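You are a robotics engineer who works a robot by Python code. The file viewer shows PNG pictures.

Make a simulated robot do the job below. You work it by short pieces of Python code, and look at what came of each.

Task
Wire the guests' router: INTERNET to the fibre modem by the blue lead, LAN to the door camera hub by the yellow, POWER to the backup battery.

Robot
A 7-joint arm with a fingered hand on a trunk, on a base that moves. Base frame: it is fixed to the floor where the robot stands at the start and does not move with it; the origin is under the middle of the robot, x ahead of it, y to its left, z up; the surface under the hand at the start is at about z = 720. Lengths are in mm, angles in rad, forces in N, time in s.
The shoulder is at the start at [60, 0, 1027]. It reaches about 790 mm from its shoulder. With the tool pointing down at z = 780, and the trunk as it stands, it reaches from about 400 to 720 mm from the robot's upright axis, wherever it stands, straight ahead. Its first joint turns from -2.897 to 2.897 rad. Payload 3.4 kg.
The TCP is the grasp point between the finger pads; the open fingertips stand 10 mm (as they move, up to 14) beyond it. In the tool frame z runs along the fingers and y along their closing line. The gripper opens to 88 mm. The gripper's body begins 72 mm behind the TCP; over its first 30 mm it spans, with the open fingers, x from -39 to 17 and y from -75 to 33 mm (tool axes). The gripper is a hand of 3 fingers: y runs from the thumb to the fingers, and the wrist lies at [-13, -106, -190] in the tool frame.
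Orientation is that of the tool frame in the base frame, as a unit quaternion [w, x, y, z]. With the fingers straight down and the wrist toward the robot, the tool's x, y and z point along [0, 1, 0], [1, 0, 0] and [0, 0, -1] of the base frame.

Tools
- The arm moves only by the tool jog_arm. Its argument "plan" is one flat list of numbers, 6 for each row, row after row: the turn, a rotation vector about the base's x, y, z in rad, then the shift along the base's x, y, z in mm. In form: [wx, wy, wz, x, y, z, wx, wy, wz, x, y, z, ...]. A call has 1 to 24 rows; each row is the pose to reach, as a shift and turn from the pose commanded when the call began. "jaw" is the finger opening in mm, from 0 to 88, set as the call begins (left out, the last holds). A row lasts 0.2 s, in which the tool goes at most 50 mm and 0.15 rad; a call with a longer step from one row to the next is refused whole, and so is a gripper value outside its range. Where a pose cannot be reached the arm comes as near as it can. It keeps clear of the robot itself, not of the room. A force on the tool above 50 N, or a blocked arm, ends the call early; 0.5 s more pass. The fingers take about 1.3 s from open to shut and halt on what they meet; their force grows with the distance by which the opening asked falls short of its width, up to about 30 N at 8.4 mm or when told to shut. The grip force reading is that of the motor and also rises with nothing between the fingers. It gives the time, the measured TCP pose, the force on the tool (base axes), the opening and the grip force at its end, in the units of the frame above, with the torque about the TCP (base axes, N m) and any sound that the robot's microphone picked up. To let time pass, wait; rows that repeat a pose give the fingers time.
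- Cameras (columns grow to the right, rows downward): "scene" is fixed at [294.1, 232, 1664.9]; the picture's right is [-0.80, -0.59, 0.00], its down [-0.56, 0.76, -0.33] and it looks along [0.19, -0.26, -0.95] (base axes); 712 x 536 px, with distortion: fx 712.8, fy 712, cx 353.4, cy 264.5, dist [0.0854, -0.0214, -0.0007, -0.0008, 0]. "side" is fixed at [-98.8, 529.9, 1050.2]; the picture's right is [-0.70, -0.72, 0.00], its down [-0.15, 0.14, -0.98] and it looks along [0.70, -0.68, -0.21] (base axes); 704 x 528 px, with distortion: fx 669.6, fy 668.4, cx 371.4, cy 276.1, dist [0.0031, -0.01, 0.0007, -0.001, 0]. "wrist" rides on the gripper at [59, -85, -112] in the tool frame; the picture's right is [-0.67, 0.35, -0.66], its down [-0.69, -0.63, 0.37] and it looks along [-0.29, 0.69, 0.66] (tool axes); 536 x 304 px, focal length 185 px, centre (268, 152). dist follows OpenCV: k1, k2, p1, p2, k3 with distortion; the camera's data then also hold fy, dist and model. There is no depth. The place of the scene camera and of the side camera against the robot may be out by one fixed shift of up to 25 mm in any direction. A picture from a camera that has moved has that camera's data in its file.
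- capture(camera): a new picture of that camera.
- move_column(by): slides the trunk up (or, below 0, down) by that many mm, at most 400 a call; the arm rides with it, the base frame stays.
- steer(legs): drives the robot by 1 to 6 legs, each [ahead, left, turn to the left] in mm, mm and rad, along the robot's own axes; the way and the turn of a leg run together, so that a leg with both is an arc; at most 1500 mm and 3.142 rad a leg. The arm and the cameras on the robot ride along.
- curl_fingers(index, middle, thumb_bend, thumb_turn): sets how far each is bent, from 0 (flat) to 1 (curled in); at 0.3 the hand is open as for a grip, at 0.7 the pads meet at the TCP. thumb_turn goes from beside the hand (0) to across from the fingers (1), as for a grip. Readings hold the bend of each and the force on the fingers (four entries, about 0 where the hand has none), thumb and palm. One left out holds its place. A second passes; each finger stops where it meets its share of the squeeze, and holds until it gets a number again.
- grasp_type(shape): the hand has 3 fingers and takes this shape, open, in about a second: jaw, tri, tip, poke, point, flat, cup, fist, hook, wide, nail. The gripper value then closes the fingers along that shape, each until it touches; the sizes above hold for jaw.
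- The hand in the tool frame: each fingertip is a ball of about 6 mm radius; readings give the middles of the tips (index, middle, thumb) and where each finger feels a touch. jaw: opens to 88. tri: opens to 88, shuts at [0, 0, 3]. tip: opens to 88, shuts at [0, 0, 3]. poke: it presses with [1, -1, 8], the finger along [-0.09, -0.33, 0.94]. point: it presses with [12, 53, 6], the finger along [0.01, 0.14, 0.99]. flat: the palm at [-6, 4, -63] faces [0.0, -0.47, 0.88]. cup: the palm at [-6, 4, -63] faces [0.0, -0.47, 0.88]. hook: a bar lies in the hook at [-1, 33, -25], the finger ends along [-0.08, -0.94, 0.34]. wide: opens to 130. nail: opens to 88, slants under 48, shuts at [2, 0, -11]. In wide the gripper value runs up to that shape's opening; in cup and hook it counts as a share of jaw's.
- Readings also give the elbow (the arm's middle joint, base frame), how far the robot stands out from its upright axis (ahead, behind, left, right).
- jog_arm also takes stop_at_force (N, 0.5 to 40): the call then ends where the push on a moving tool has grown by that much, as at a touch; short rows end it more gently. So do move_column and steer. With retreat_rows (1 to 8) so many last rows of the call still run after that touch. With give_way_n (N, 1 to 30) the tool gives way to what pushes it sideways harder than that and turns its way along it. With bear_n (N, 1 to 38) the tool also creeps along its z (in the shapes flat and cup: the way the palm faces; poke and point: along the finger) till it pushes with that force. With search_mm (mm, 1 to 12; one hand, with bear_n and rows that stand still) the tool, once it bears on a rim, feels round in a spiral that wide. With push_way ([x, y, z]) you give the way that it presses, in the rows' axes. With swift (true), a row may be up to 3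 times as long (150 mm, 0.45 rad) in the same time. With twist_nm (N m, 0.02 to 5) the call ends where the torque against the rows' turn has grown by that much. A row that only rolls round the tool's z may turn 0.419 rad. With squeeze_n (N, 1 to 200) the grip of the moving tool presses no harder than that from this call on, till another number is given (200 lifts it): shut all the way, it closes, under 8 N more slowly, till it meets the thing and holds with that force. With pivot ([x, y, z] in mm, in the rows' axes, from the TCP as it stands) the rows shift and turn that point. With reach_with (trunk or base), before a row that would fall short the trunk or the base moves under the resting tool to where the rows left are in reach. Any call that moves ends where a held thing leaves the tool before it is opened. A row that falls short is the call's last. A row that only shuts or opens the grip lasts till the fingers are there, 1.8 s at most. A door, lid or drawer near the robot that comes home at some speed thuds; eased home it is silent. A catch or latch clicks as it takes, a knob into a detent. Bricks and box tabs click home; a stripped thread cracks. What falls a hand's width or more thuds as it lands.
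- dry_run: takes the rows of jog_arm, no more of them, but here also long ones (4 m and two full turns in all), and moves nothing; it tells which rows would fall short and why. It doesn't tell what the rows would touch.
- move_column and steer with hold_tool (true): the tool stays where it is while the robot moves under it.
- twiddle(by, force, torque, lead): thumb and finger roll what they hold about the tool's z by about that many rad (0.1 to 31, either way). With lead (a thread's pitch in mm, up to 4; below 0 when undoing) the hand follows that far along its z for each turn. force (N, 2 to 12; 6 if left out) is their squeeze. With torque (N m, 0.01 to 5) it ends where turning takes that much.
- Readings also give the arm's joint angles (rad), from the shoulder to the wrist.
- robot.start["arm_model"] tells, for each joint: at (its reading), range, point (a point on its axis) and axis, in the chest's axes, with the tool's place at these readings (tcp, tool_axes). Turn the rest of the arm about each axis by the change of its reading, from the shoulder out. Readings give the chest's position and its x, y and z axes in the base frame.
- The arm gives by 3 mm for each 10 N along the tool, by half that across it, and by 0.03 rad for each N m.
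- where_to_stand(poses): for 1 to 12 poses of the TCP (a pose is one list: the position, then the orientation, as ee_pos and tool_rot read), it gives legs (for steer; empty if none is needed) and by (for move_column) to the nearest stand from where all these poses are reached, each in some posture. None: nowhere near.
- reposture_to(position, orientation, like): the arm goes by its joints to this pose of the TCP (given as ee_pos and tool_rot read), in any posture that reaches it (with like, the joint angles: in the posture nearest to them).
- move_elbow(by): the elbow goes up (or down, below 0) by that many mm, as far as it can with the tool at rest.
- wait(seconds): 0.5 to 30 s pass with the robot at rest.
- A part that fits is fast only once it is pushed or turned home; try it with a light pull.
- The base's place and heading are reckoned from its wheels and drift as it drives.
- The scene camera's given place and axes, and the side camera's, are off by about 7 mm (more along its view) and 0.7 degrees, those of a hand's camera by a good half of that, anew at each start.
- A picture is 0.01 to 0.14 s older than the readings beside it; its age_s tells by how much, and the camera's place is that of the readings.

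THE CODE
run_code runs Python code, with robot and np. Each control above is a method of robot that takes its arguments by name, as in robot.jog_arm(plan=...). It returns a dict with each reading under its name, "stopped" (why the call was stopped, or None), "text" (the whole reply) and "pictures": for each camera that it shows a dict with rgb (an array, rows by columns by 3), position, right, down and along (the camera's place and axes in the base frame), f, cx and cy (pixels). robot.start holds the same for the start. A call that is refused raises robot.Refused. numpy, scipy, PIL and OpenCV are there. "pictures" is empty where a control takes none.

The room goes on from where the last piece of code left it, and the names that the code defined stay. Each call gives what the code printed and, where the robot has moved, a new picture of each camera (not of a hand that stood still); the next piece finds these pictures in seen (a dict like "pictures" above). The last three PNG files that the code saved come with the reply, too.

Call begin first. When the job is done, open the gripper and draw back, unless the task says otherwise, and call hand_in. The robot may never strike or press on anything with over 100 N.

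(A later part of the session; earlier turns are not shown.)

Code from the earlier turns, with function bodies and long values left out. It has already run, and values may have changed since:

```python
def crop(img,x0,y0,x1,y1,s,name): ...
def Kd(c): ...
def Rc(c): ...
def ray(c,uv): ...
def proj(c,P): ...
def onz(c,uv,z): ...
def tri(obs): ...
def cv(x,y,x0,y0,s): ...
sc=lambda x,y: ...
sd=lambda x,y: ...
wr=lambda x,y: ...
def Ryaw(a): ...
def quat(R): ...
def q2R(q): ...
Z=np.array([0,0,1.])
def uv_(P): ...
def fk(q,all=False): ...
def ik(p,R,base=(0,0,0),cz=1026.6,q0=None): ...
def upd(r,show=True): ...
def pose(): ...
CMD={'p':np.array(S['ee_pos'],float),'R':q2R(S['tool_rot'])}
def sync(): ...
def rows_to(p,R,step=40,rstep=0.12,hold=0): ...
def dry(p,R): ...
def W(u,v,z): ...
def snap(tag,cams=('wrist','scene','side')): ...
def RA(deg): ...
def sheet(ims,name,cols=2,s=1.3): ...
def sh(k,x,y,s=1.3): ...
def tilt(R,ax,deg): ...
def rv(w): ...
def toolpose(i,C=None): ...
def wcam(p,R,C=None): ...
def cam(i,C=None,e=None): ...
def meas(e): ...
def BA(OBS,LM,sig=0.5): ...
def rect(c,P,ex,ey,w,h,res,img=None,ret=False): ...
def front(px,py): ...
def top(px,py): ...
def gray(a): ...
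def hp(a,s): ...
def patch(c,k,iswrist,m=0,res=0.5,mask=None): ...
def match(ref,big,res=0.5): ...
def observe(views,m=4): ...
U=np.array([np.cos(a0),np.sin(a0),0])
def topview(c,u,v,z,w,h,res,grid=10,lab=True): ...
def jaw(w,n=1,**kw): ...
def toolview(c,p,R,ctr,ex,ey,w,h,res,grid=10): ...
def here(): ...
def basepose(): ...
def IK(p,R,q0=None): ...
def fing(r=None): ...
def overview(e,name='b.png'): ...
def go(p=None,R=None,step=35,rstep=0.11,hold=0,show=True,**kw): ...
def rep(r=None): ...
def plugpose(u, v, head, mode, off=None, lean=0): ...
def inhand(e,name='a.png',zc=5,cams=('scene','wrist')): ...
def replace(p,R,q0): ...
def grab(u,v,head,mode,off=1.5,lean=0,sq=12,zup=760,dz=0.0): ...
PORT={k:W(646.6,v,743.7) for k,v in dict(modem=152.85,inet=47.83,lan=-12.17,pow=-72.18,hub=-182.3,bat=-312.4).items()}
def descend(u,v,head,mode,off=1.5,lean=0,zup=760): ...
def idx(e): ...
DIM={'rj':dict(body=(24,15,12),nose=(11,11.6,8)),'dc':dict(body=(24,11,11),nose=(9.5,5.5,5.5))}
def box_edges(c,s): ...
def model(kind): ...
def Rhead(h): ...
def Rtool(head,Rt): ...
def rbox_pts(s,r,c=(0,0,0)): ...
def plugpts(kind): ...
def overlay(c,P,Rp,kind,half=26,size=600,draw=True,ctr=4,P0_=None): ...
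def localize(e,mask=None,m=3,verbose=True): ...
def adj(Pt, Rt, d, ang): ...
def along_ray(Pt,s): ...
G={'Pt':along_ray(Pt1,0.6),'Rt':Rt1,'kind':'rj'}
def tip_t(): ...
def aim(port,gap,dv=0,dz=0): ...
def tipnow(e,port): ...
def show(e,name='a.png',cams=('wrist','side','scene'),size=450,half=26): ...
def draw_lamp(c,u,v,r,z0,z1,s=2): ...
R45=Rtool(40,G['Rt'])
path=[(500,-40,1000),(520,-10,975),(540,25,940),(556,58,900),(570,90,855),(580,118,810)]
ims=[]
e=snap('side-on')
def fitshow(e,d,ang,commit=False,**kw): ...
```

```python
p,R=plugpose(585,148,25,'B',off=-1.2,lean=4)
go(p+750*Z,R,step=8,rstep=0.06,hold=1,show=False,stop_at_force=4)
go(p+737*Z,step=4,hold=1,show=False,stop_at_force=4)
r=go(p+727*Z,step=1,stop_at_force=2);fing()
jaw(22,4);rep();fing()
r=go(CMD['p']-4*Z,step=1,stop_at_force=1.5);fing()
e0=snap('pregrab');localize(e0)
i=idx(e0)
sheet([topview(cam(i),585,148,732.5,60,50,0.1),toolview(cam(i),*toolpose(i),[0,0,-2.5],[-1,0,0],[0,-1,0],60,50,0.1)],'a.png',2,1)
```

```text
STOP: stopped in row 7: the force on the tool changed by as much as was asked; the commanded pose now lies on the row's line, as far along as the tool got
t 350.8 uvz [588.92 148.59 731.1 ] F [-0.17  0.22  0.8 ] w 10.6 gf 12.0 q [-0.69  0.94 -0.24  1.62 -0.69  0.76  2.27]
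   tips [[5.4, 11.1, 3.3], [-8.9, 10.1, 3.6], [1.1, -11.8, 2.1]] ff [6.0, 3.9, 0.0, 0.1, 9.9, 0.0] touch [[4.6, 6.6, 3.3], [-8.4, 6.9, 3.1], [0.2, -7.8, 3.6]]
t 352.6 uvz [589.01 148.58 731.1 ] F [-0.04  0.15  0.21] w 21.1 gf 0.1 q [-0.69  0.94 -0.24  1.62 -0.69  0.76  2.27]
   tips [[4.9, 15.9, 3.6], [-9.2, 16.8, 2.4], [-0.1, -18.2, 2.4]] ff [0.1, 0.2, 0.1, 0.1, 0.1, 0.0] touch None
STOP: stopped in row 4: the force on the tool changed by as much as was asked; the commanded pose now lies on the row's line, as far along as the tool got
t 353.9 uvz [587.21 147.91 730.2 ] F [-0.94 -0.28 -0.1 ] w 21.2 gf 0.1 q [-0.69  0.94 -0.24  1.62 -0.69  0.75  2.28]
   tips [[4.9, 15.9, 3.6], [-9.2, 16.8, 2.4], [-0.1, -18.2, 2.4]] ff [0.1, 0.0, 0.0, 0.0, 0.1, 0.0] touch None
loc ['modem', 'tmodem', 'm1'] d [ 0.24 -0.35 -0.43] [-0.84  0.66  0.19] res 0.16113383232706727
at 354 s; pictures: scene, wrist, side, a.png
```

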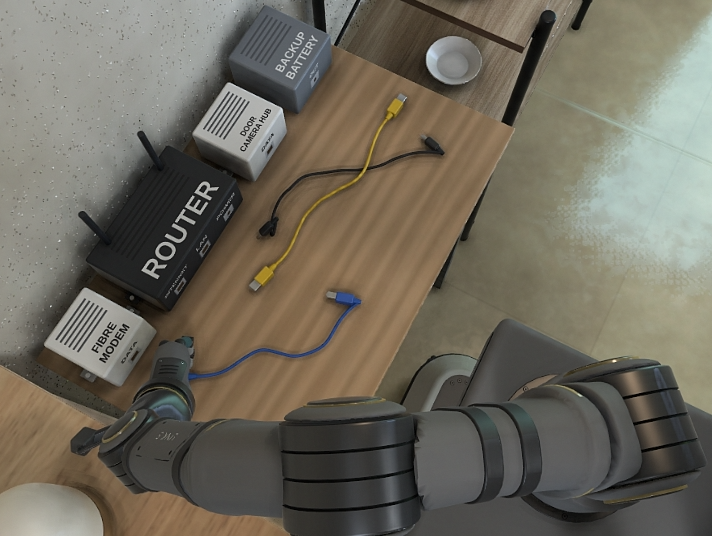

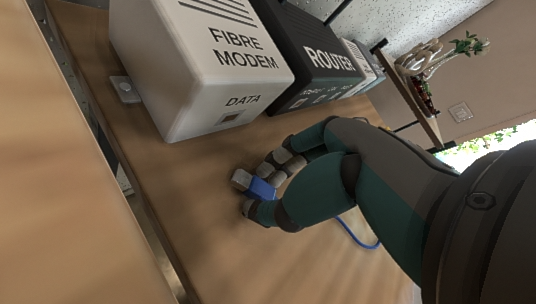

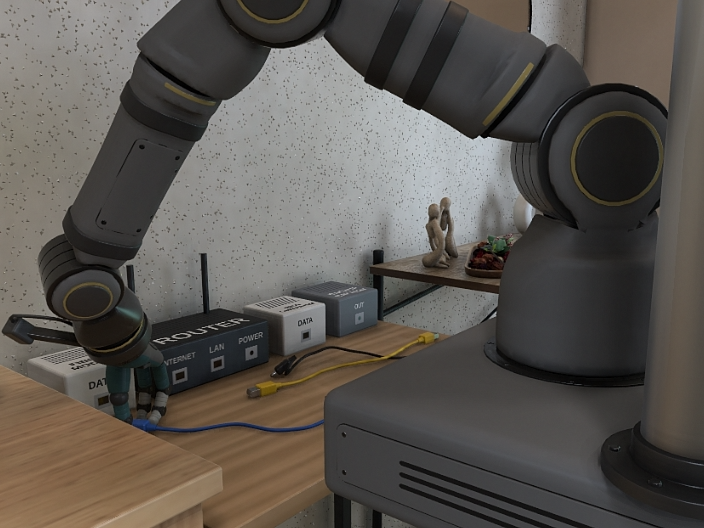

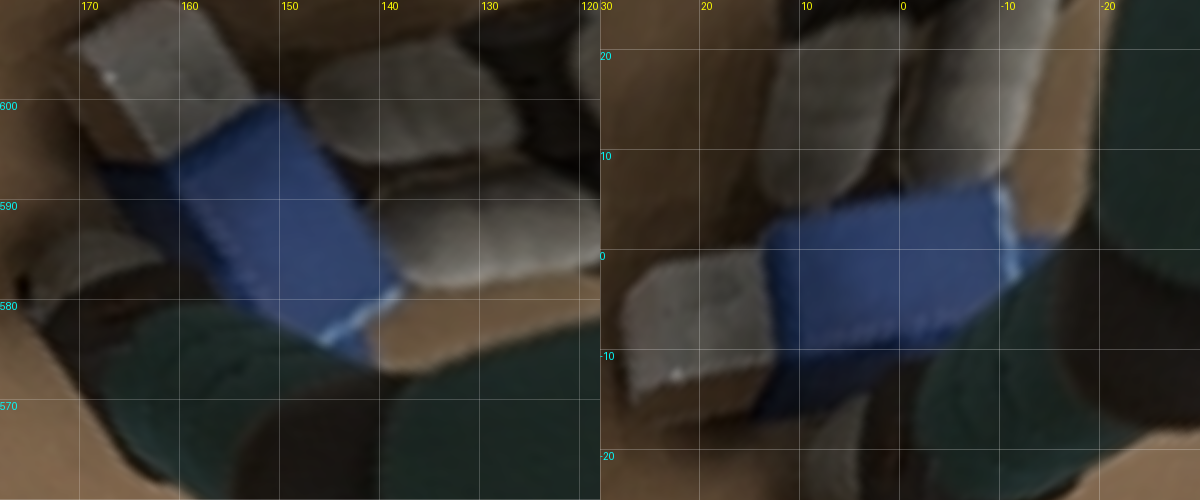

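```python
go(CMD['p']+2.5*Z,hold=1,show=False)
jaw(28,3)
p,R=plugpose(587.2,149.7,33,'B',off=-1.0,lean=4)
go(p+733.5*Z,R,rstep=0.04,hold=2)
r=go(p+727*Z,step=1,stop_at_force=2);fing()
e0=snap('pregrab');localize(e0);i=idx(e0)
sheet([topview(cam(i),585,148,732.5,60,50,0.1),toolview(cam(i),*toolpose(i),[0,0,-2.5],[-1,0,0],[0,-1,0],60,50,0.1)],'a.png',2,1)
```

```text
t 356.7 uvz [587.93 151.05 733.4 ] F [0.5  0.01 0.36] w 26.5 gf 0.0 q [-0.72  0.91 -0.27  1.7  -0.78  0.65  2.25]
STOP: stopped in row 7: the force on the tool changed by as much as was asked; the commanded pose now lies on the row's line, as far along as the tool got
t 358.5 uvz [589.58 150.52 731.2 ] F [-0.08 -0.59  2.8 ] w 27.0 gf 0.1 q [-0.72  0.92 -0.27  1.69 -0.77  0.65  2.25]
   tips [[5.3, 19.8, 3.4], [-8.9, 20.4, 3.0], [0.3, -20.2, 2.8]] ff [0.0, 2.0, 0.1, 0.0, 0.0, 0.1] touch [None, [-13.3, 18.5, 10.6], None]
loc ['modem', 'tmodem', 'm1'] d [-0.18  0.25 -0.46] [-0.69  0.49  0.28] res 0.12121572019927385
at 359 s; pictures: scene, wrist, side, a.png
```

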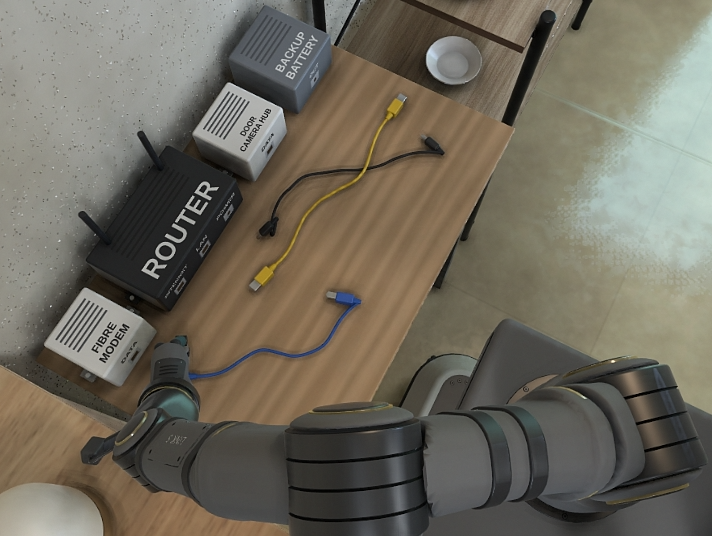

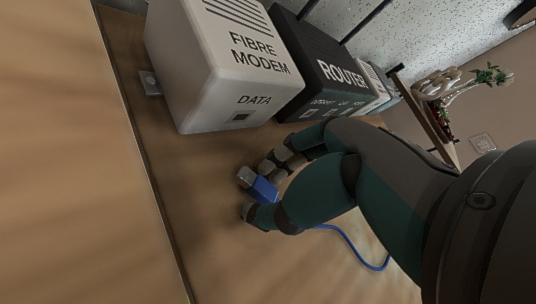

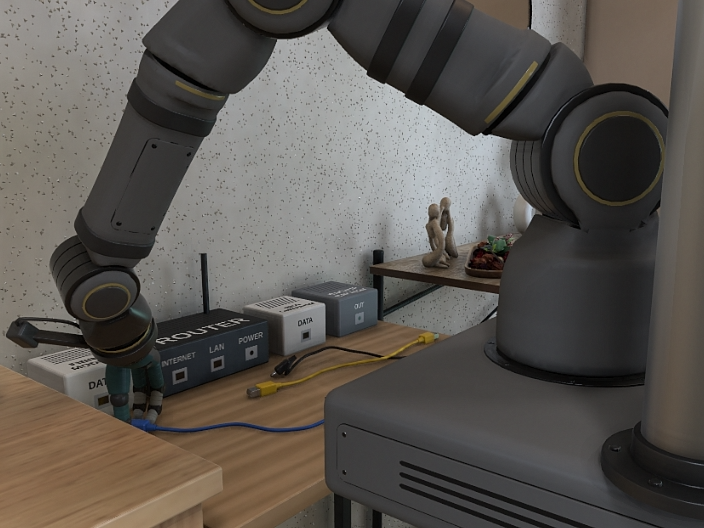

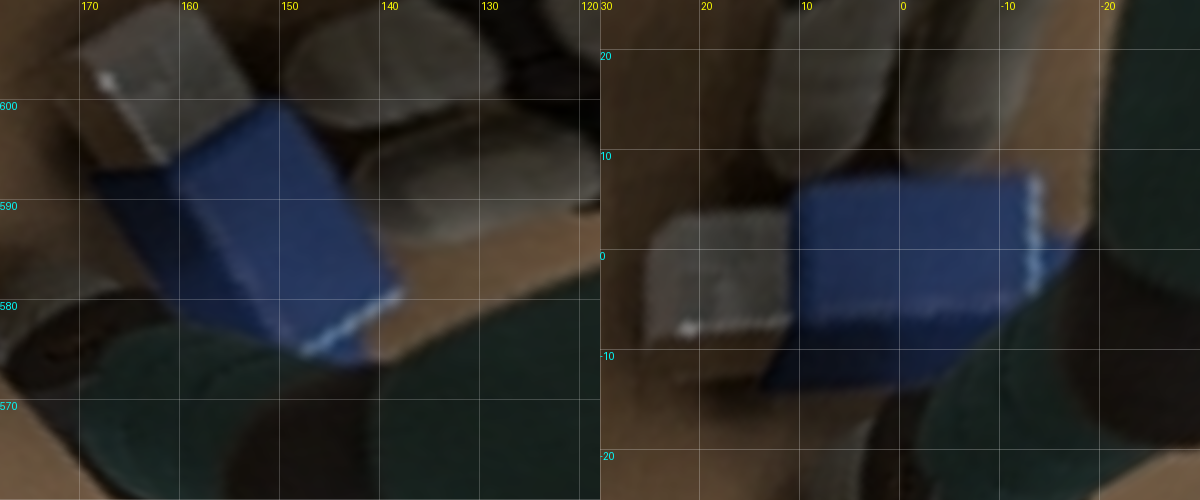

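```python
def setG(e,u,v,head,kind='rj',z=727.0):
    p,R=toolpose(idx(e));G.update(Pt=R.T@(W(u,v,z)-p),Rt=R.T@Rhead(head),kind=kind);print('Pt',G['Pt'])
setG(e0,587.2,149.7,33)
r=jaw(0,4,squeeze_n=12);rep();fing()
go(CMD['p']+15*Z,step=3,show=False)
go(W(585,140,775),Rtool(42,G['Rt']),step=8,rstep=0.06,hold=2);fing()
e=snap('side-on');localize(e)
fitshow(e,[0,0,0],[0,0,0],cams=('wrist','side'),size=620)
```

```text
Pt [-1.62  0.17  3.08]
t 360.3 uvz [589.97 150.47 731.  ] F [ 0.28 -0.36  1.45] w 9.8 gf 12.0 q [-0.72  0.92 -0.27  1.69 -0.77  0.64  2.25]
   tips [[3.5, 11.5, 2.9], [-10.1, 12.2, 2.8], [0.3, -11.1, 2.7]] ff [7.5, 4.8, 0.0, 0.1, 11.3, 0.1] touch [[4.4, 7.1, 3.0], [-11.5, 8.5, 5.2], [-0.3, -6.9, 2.5]]
t 363.1 uvz [583.12 140.69 772.9 ] F [-0.17 -0.03 -0.29] w 10.0 gf 11.8 q [-0.74  0.74 -0.31  1.86 -0.87  0.55  2.16]
   tips [[5.7, 11.3, 3.0], [-9.2, 11.6, 2.6], [-1.2, -11.1, 3.1]] ff [7.2, 4.6, 0.0, 0.1, 11.8, 0.0] touch [[5.6, 7.9, 2.9], [-9.0, 8.4, 3.8], [-1.2, -6.8, 3.0]]
loc ['modem', 'tmodem', 'm1'] d [-0.46  0.18 -0.15] [-0.05 -0.06 -0.13] res 0.11019793543297851
at 363 s; pictures: scene, wrist, side, a.png
```

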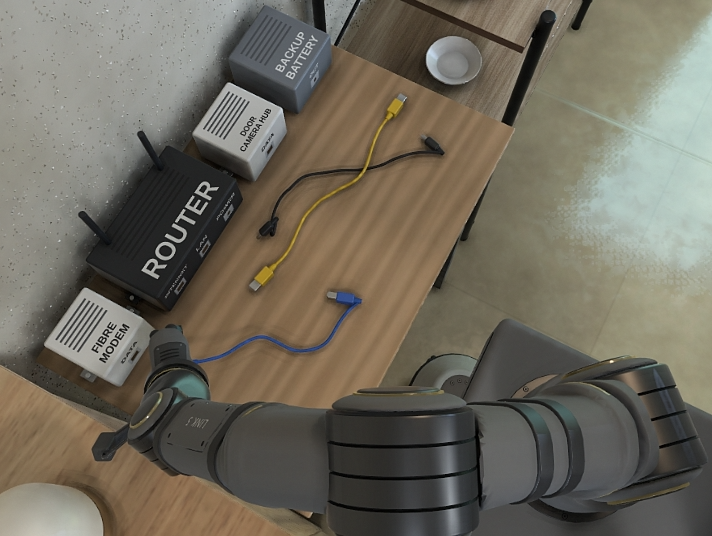

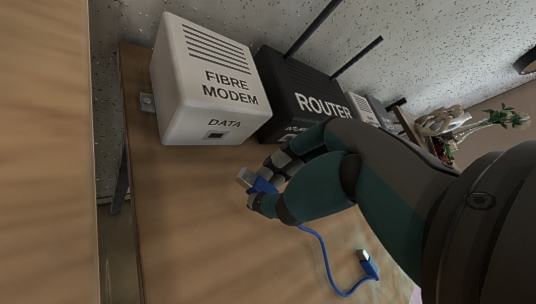

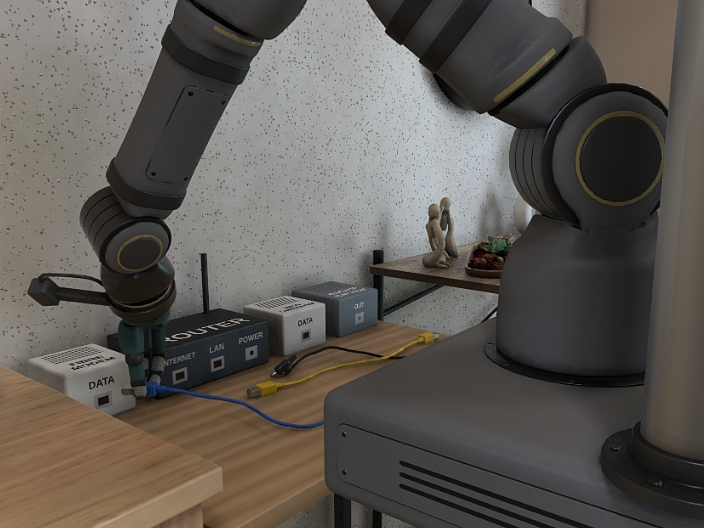

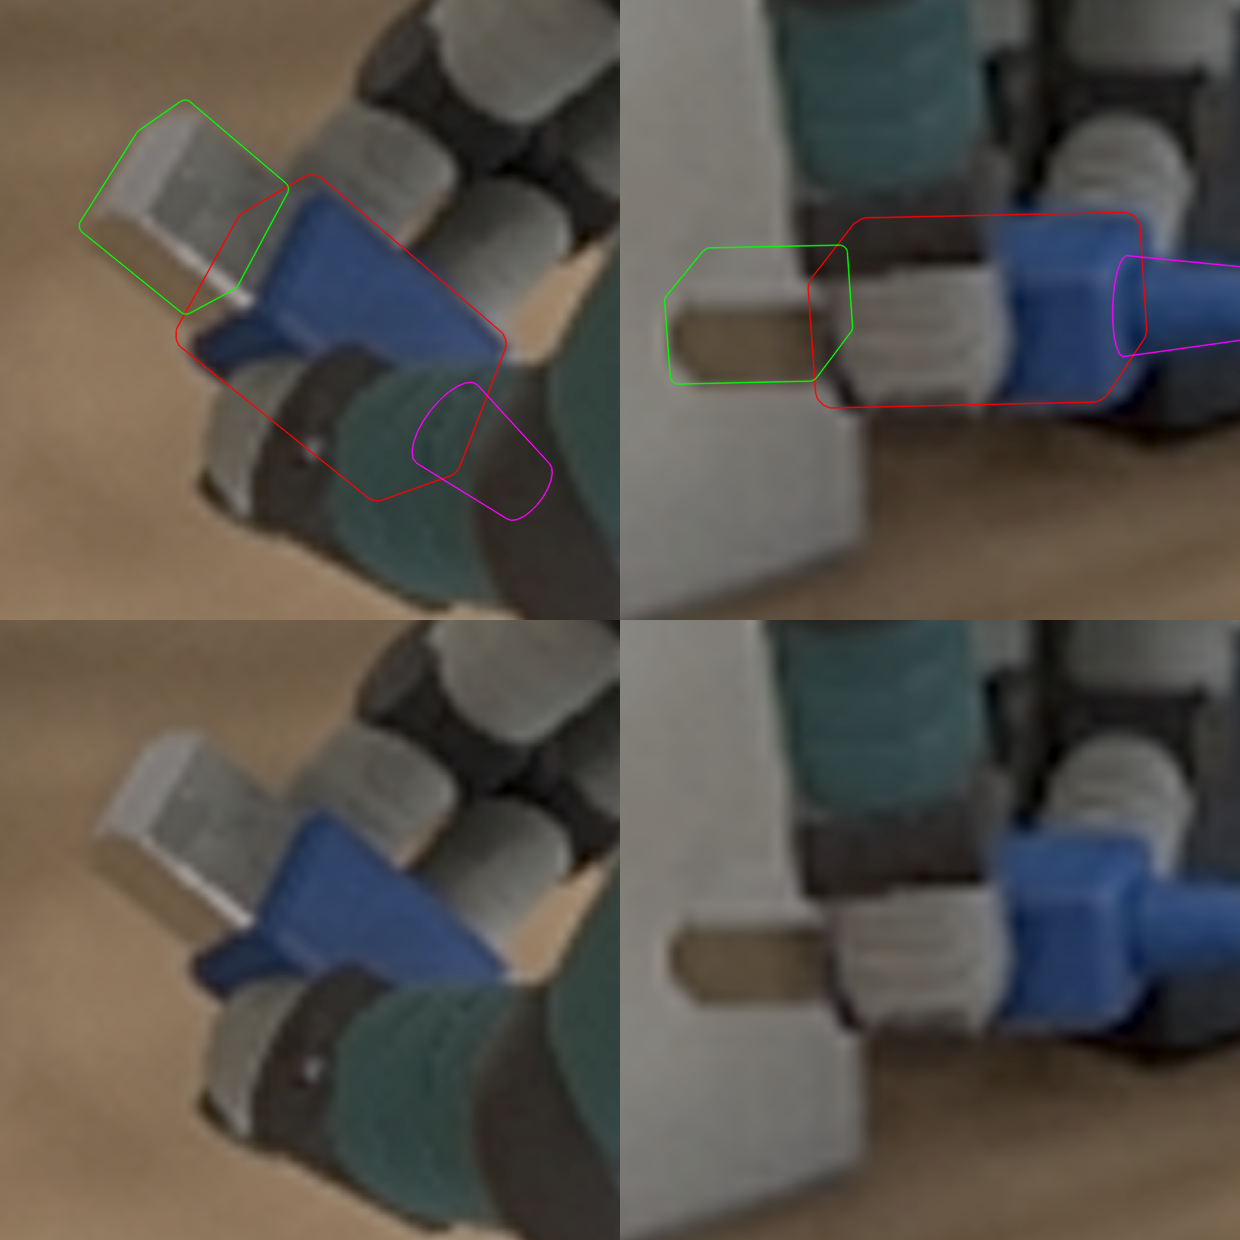

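```python
fitshow(e,[-1.1,0,-0.1],[0,1,0],commit=True)
p,R=aim('modem',32);go(p,R,step=5,rstep=0.06,hold=2,stop_at_force=4);fing()
e=snap('pre');localize(e);t=tipnow(e,'modem');show(e)
```

```text
t 366.3 uvz [590.11 153.78 746.1 ] F [-0.27 -0.05 -0.31] w 10.0 gf 12.0 q [-0.66  1.04 -0.23  1.35 -0.43  1.09  2.4 ]
   tips [[5.7, 11.3, 3.0], [-9.2, 11.6, 2.6], [-1.6, -10.8, 2.3]] ff [7.1, 4.6, 0.0, 0.1, 11.7, 0.0] touch [[4.6, 8.1, 3.0], [-8.9, 8.5, 2.9], [-1.2, -6.7, 3.3]]
loc ['m1', 'r1'] d [ 0.62  0.28 -0.35] [0.12 0.21 0.23] res 0.011026537017016835
tip-port uvz [-34.49   1.37  -1.82] rpy deg [0.26 0.06 0.44]
at 366 s; pictures: scene, wrist, side, a.png
```

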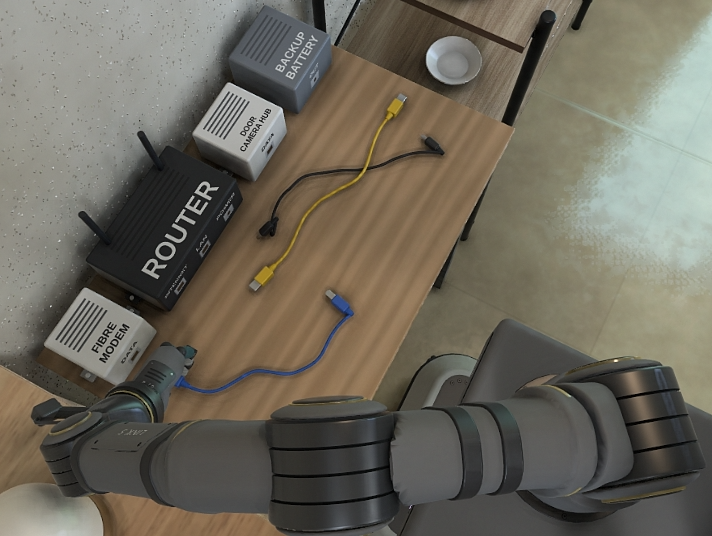

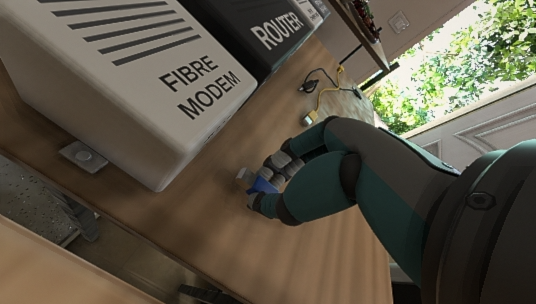

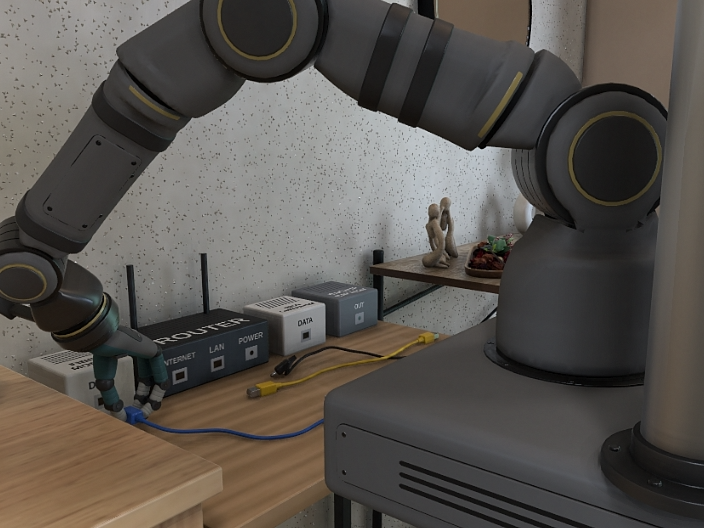

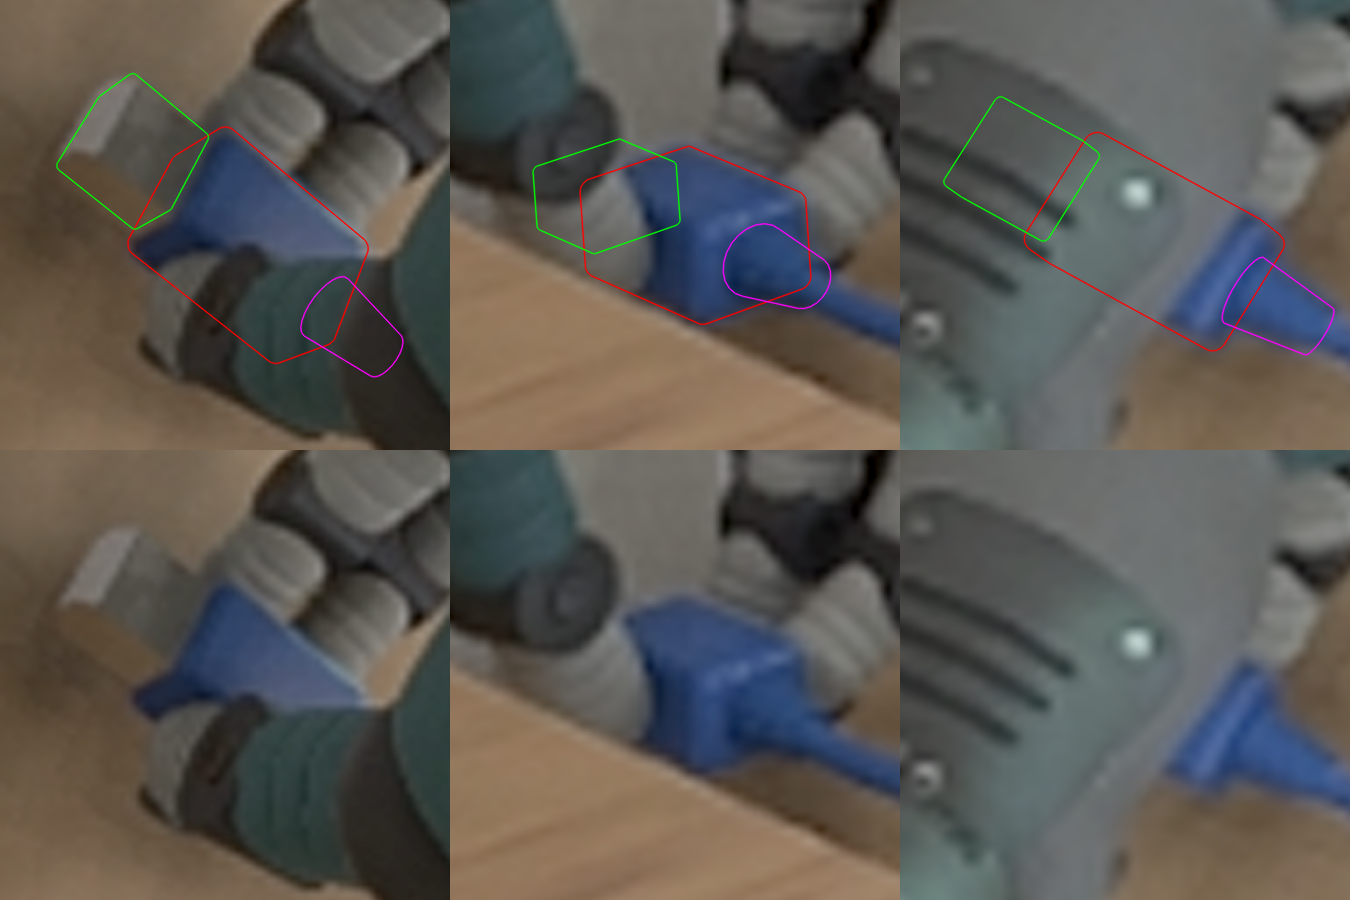

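```python
def approach(port,t,gap=3,n=3,mask=None,tol=0.25):
    for k in range(n):
        r=go(CMD['p']+W(-gap-t[0],-t[1],-t[2]),step=4,hold=2,stop_at_force=3,show=False)
        if r['stopped']: return None,None
        e=snap('pre');localize(e,mask=mask);t=tipnow(e,port)
        if abs(t[1])<tol and abs(t[2])<tol: break
    return e,t
e,t=approach('modem',t)
if t is not None:
    r=go(CMD['p']+10*U,step=1,hold=1,stop_at_force=4);fing()
    e=snap('in');localize(e);t=tipnow(e,'modem');show(e)
```

```text
loc ['m1', 'r1'] d [ 0.03 -0.05 -0.05] [0.16 0.02 0.86] res 0.03671902377061542
tip-port uvz [-2.28 -0.1  -0.31] rpy deg [0.26 0.15 0.44]
loc ['m1', 'r1'] d [ 0.09 -0.11 -0.09] [0.23 0.04 0.77] res 0.03623260379805515
tip-port uvz [-2.36 -0.43 -0.19] rpy deg [0.27 0.07 0.44]
loc ['m1', 'r1'] d [ 0.2   0.3  -0.12] [-0.14  0.05  0.95] res 0.031421580792354575
tip-port uvz [-3.2  -0.18  0.2 ] rpy deg [0.25 0.06 0.44]
STOP: stopped in row 10: the force on the tool changed by as much as was asked; the commanded pose now lies on the row's line, as far along as the tool got
t 372.6 uvz [628.62 152.8  749.2 ] F [ 0.24 -0.44 -0.3 ] w 10.7 gf 11.1 q [-0.6   1.15 -0.23  1.12 -0.42  1.18  2.31]
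   tips [[5.7, 11.3, 3.0], [-9.2, 11.6, 2.6], [-0.3, -10.6, 1.9]] ff [7.7, 4.2, 0.1, 0.1, 11.4, 0.0] touch [[4.9, 8.0, 3.4], [-8.9, 8.0, 3.4], [-1.4, -7.1, 1.6]]
loc ['r1'] d [ 0.17  0.04 -0.1 ] [0.04 0.04 0.08] res 0.004429543615117382
tip-port uvz [ 3.27 -0.37  0.88] rpy deg [0.26 0.07 0.44]
at 373 s; pictures: scene, wrist, side, a.png
```

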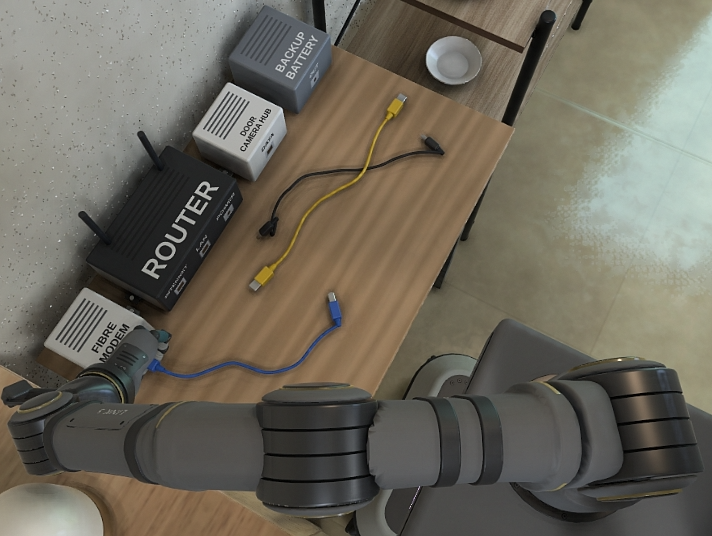

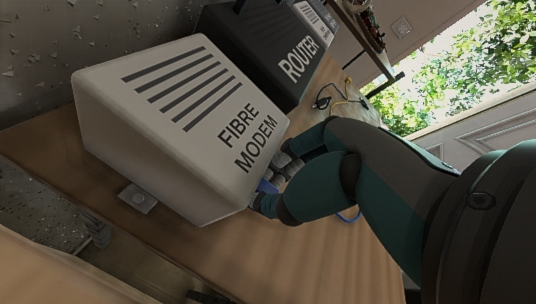

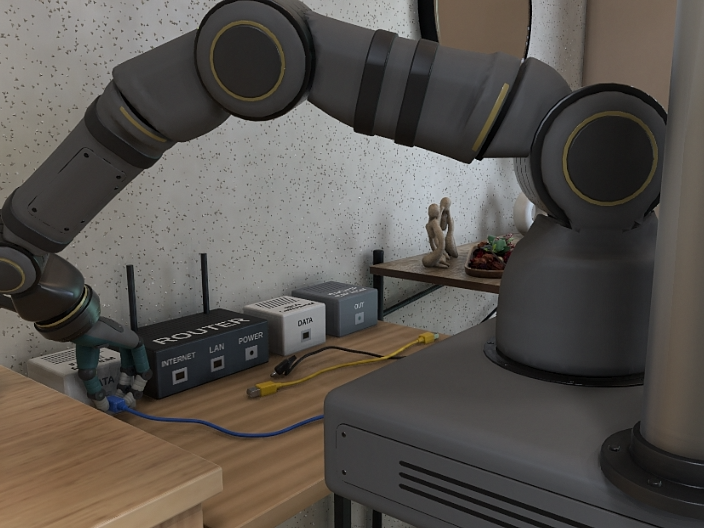

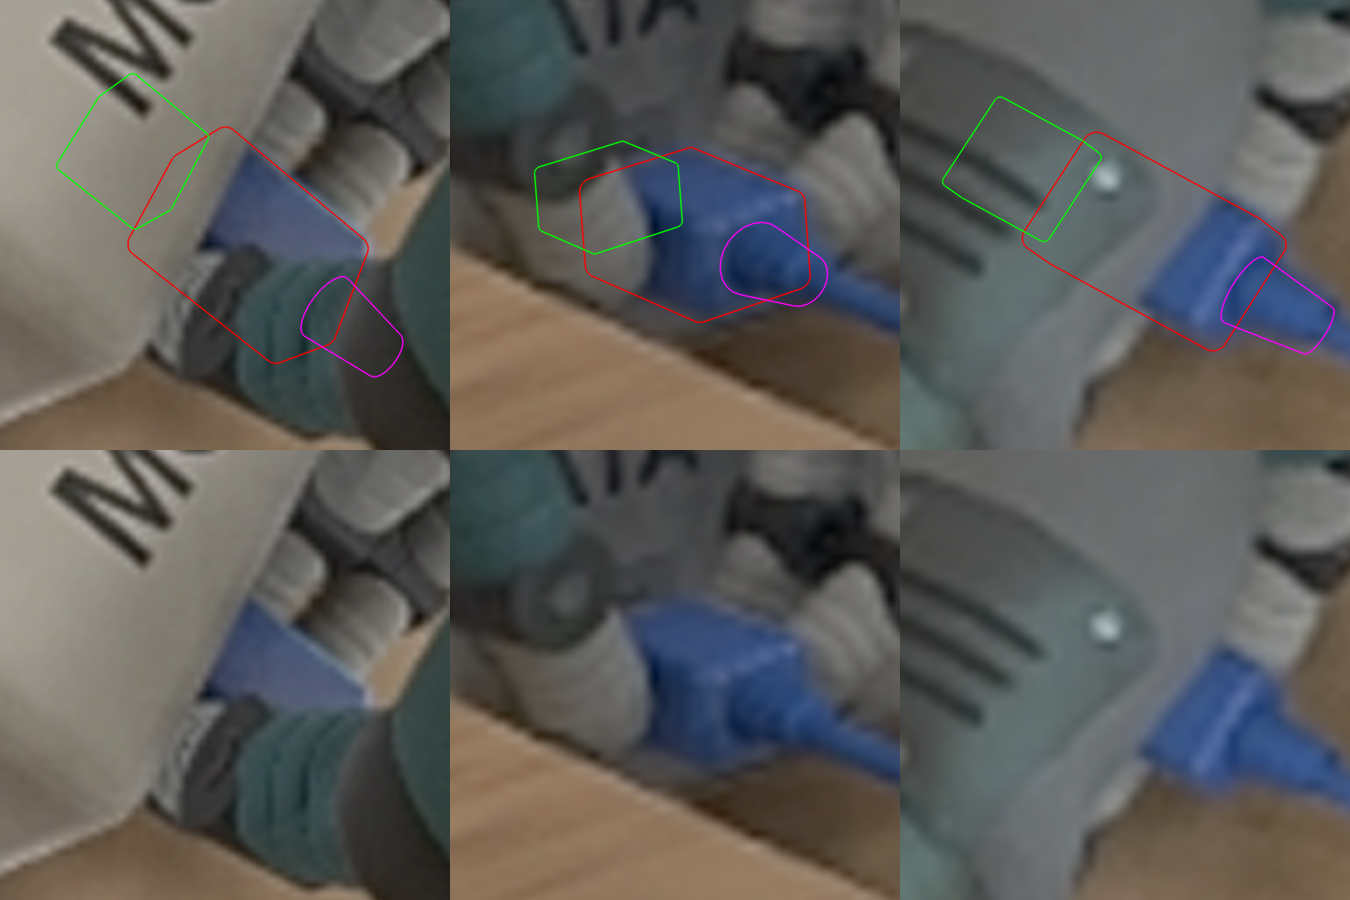

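```python
go(CMD['p']+W(0,0.2,-0.6),hold=1)
for k in range(4):
    r=go(CMD['p']+2*U,step=1,hold=2,stop_at_force=10);fing()
    if r['stopped']:break
print(r['text'][:1200])
e=snap('in');localize(e);t=tipnow(e,'modem');show(e)
```

```text
t 373.1 uvz [628.57 153.21 748.7 ] F [-0.75 -1.11  0.4 ] w 10.5 gf 12.4 q [-0.6   1.15 -0.23  1.12 -0.42  1.18  2.31]
t 374.2 uvz [629.04 152.95 747.6 ] F [-3.21 -1.4   0.29] w 11.1 gf 12.2 q [-0.6   1.16 -0.23  1.11 -0.41  1.18  2.31]
   tips [[5.7, 11.3, 3.0], [-10.2, 10.7, 2.2], [-0.3, -10.6, 1.9]] ff [8.7, 3.7, 0.0, 0.0, 10.8, 0.0] touch [[5.0, 7.2, 3.4], [-9.7, 8.1, 4.0], [-0.3, -7.1, 1.7]]
t 375.2 uvz [631.27 153.05 746.5 ] F [-3.54 -1.46  0.48] w 11.2 gf 12.2 q [-0.59  1.16 -0.23  1.09 -0.41  1.19  2.31]
   tips [[5.7, 11.3, 3.0], [-10.2, 10.7, 2.2], [-0.3, -10.6, 1.9]] ff [8.2, 3.9, 0.0, 0.0, 11.0, 0.1] touch [[4.8, 8.6, 2.6], [-10.1, 7.7, 3.2], [-1.1, -7.0, 2.3]]
t 376.2 uvz [633.08 153.72 746.7 ] F [-5.61 -2.31  0.46] w 11.2 gf 11.8 q [-0.59  1.17 -0.23  1.08 -0.41  1.19  2.3 ]
   tips [[5.7, 11.3, 3.0], [-10.2, 10.7, 2.2], [-0.3, -10.6, 1.9]] ff [8.9, 4.0, 0.1, 0.0, 10.7, 0.0] touch [[4.5, 8.4, 3.1], [-10.0, 8.9, 3.7], [-1.8, -7.3, 2.0]]
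t 377.2 uvz [633.95 152.7  746.5 ] F [-6.83 -2.32  0.15] w 11.2 gf 12.1 q [-0.59  1.18 -0.23  1.07 -0.41  1.2   2.3 ]
   tips [[5.7, 11.3, 3.0], [-10.7, 12.4, 3.5], [-0.3, -10.6, 1.9]] ff [8.2, 4.4, 0.1, 0.1, 10.8, 0.1] touch [[5.3, 8.9, 3.2], [-10.6, 8.0, 3.4], [-1.3, -7.2, 2.8]]
t: 377.2
ee_pos: [608.3, 234.9, 746.5]
tool_rot: [-0.004, 0.997, 0.066, 0.042]
wrist_force: [-6.6, -2.2, 0.3]
mean force: [-6.46, -3.2, 0.15]
moment: [0.01, 0.02, -0.03]
grip_width: 11.2
gripper_force: 12.1
shape: jaw
bend: [0.65, 0.65, 0.65, 1.0]
finger forces: [8.2, 4.4, 0.1, 0.1, 10.8, 0.1]
fingertips: [[5.7, 11.3, 3.0], [-10.7, 12.4, 3.5], [-0.3, -10.6, 1.9]]
touch: [[5.3, 8.9, 3.2], [-10.6, 8.0, 3.4], [-1.3, -7.2, 2.8]]
joint angles: [-0.586, 1.176, -0.229, 1.072, -0.414, 1.196, 2.3]
elbow: [331.9, 201.0, 1095.0]
joints allow a turn about the tool's z of: [0.524, -4.014]
trunk travel left (down, up): [-501.0, 89.0]
robot x, y, heading: [82.8, 25.1, 0.16]
stands out: [619.0, 274.0, 292.0, 276.0]
chest position: [82.0, 27.7, 1026.6]
chest axes: [[0.9883, 0.1522, 0.0007], [-0.1522, 0.9883, -0.0008], [-0.0008, 0.0007, 1.0]]
loc ['r1'] d [-0.2  -0.13  0.36] [-0.14 -0.09 -0.11] res 0.009215557861409707
tip-port uvz [ 7.97 -0.26 -0.04] rpy deg [0.28 0.16 0.38]
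at 377 s; pictures: scene, wrist, side, a.png
```

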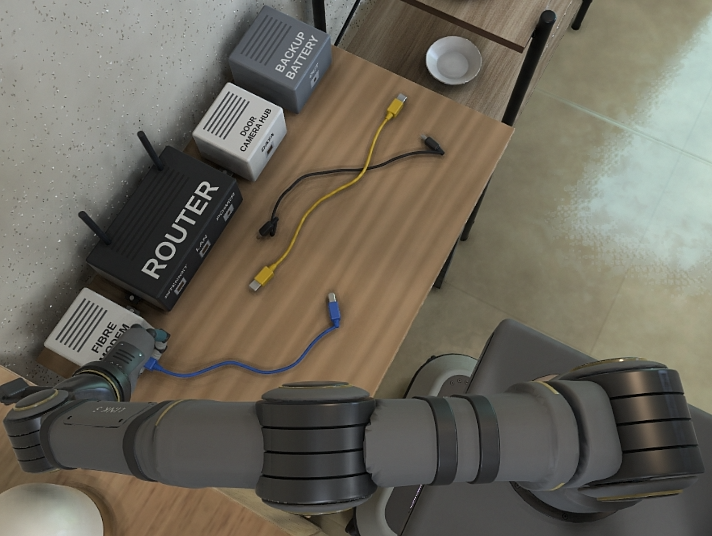

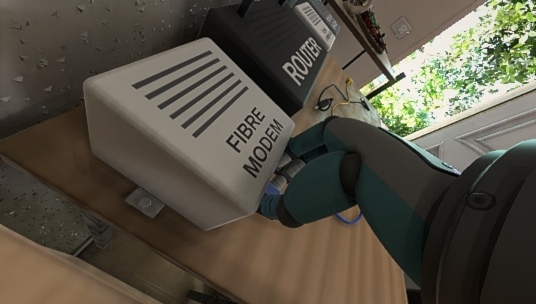

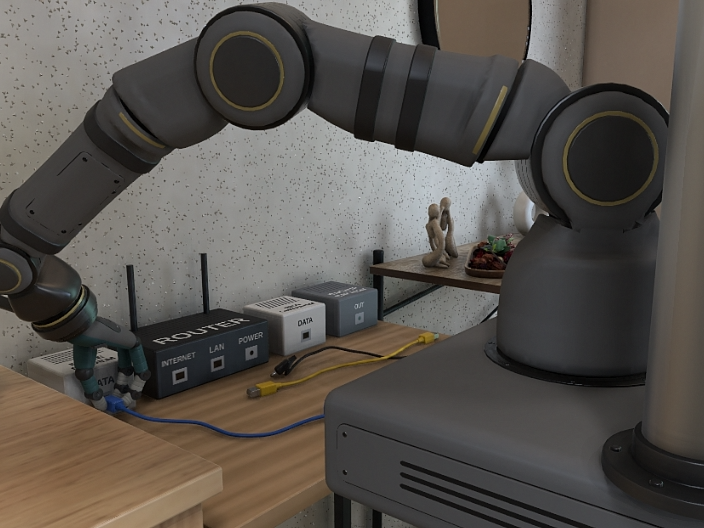

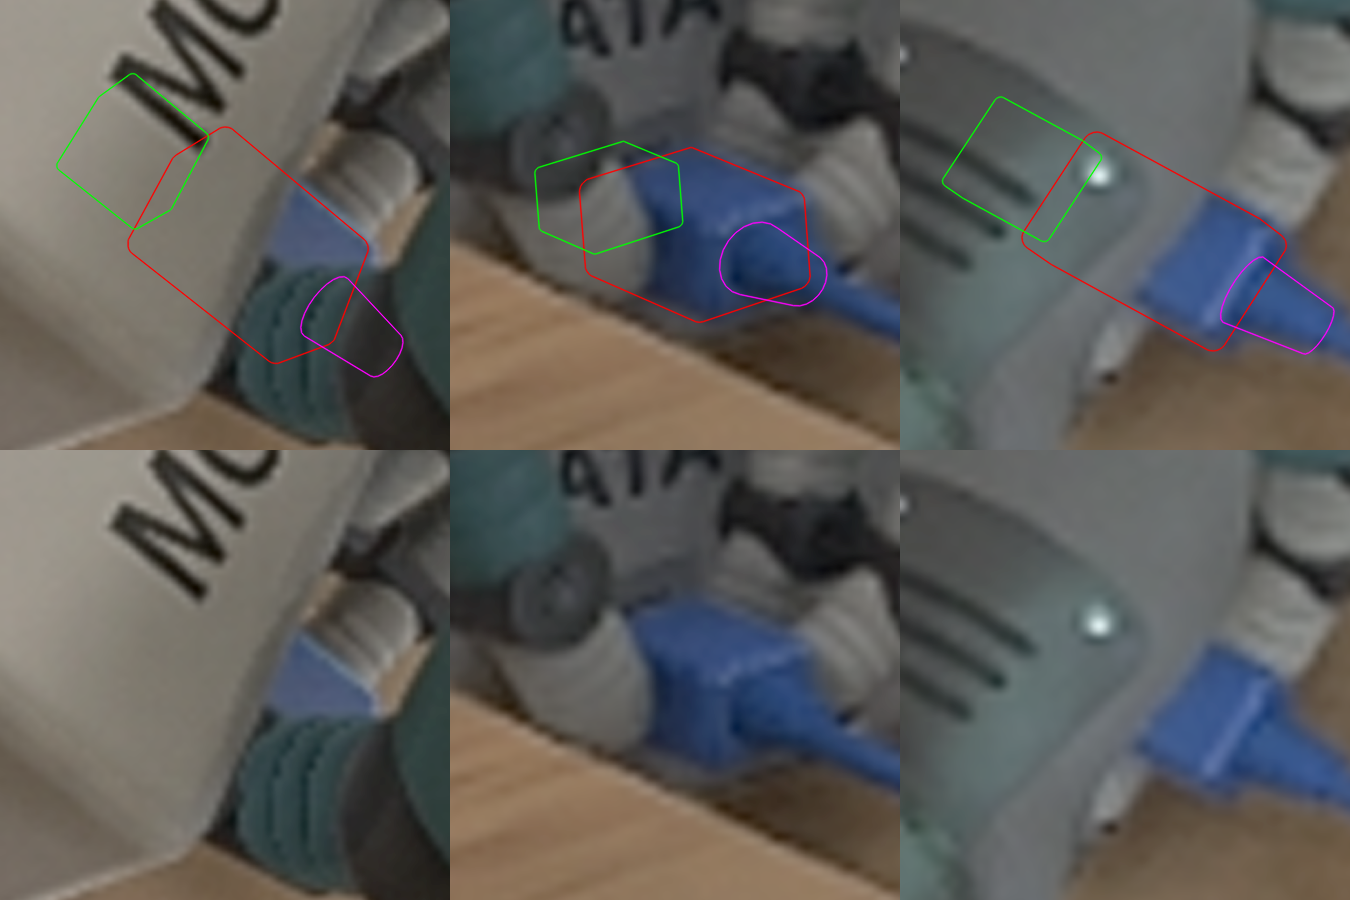

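```python
go(CMD['p']-2*U,hold=1);fing()
jaw(26,4);rep();fing()
e=snap('in');localize(e);t=tipnow(e,'modem')
go(CMD['p']-8*U,step=2,hold=2,stop_at_force=4)
e2=snap('in');localize(e2);t=tipnow(e2,'modem')
def showport(e,port,depth,kind='rj',cams=('wrist','side','scene'),name='a.png',size=450,half=26):
    d=DIM[kind];P=PORT[port]+U*(depth-d['body'][0]/2-d['nose'][0]);Rp=Rhead(0)
    cs=[cam(idx(e)) if cn=='wrist' else cam(cn,e=e) for cn in cams]
    sheet([overlay(c,P,Rp,kind,size=size,half=half) for c in cs]+[overlay(c,P,Rp,kind,size=size,draw=False,half=half) for c in cs],name,len(cs),1)
showport(e2,'modem',7)
```

```text
t 377.7 uvz [633.66 152.83 746.3 ] F [-5.38 -2.51  0.3 ] w 11.2 gf 11.8 q [-0.59  1.17 -0.23  1.07 -0.41  1.19  2.3 ]
   tips [[5.7, 11.3, 3.0], [-10.7, 12.4, 3.5], [-0.3, -10.6, 1.9]] ff [8.4, 4.2, 0.0, 0.1, 10.7, 0.0] touch [[5.3, 7.6, 3.1], [-11.0, 8.5, 2.7], [-0.5, -7.7, 1.8]]
t 380.6 uvz [633.53 153.36 746.  ] F [-0.75 -0.36  0.44] w 24.6 gf 0.0 q [-0.59  1.17 -0.23  1.08 -0.41  1.19  2.3 ]
   tips [[5.4, 19.1, 4.2], [-8.4, 19.6, 3.6], [0.5, -20.4, 3.5]] ff [0.0, 0.1, 0.0, 0.1, 0.0, 0.0] touch None
loc ['r1'] d [-0.46 -0.04  0.16] [-0.06 -0.1  -0.21] res 0.010024088499676509
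tip-port uvz [ 7.81  0.32 -0.69] rpy deg [0.24 0.04 0.46]
t 382.1 uvz [626.69 152.75 747.1 ] F [ 0.    0.17 -0.33] w 24.6 gf 0.0 q [-0.6   1.14 -0.23  1.14 -0.41  1.17  2.32]
loc ['r1'] d [-0.56  0.24 -0.63] [ 0.24  0.04 -0.2 ] res 0.017357878629525203
tip-port uvz [ 0.72  0.16 -0.06] rpy deg [0.26 0.12 0.48]
at 382 s; pictures: scene, wrist, side, a.png
```

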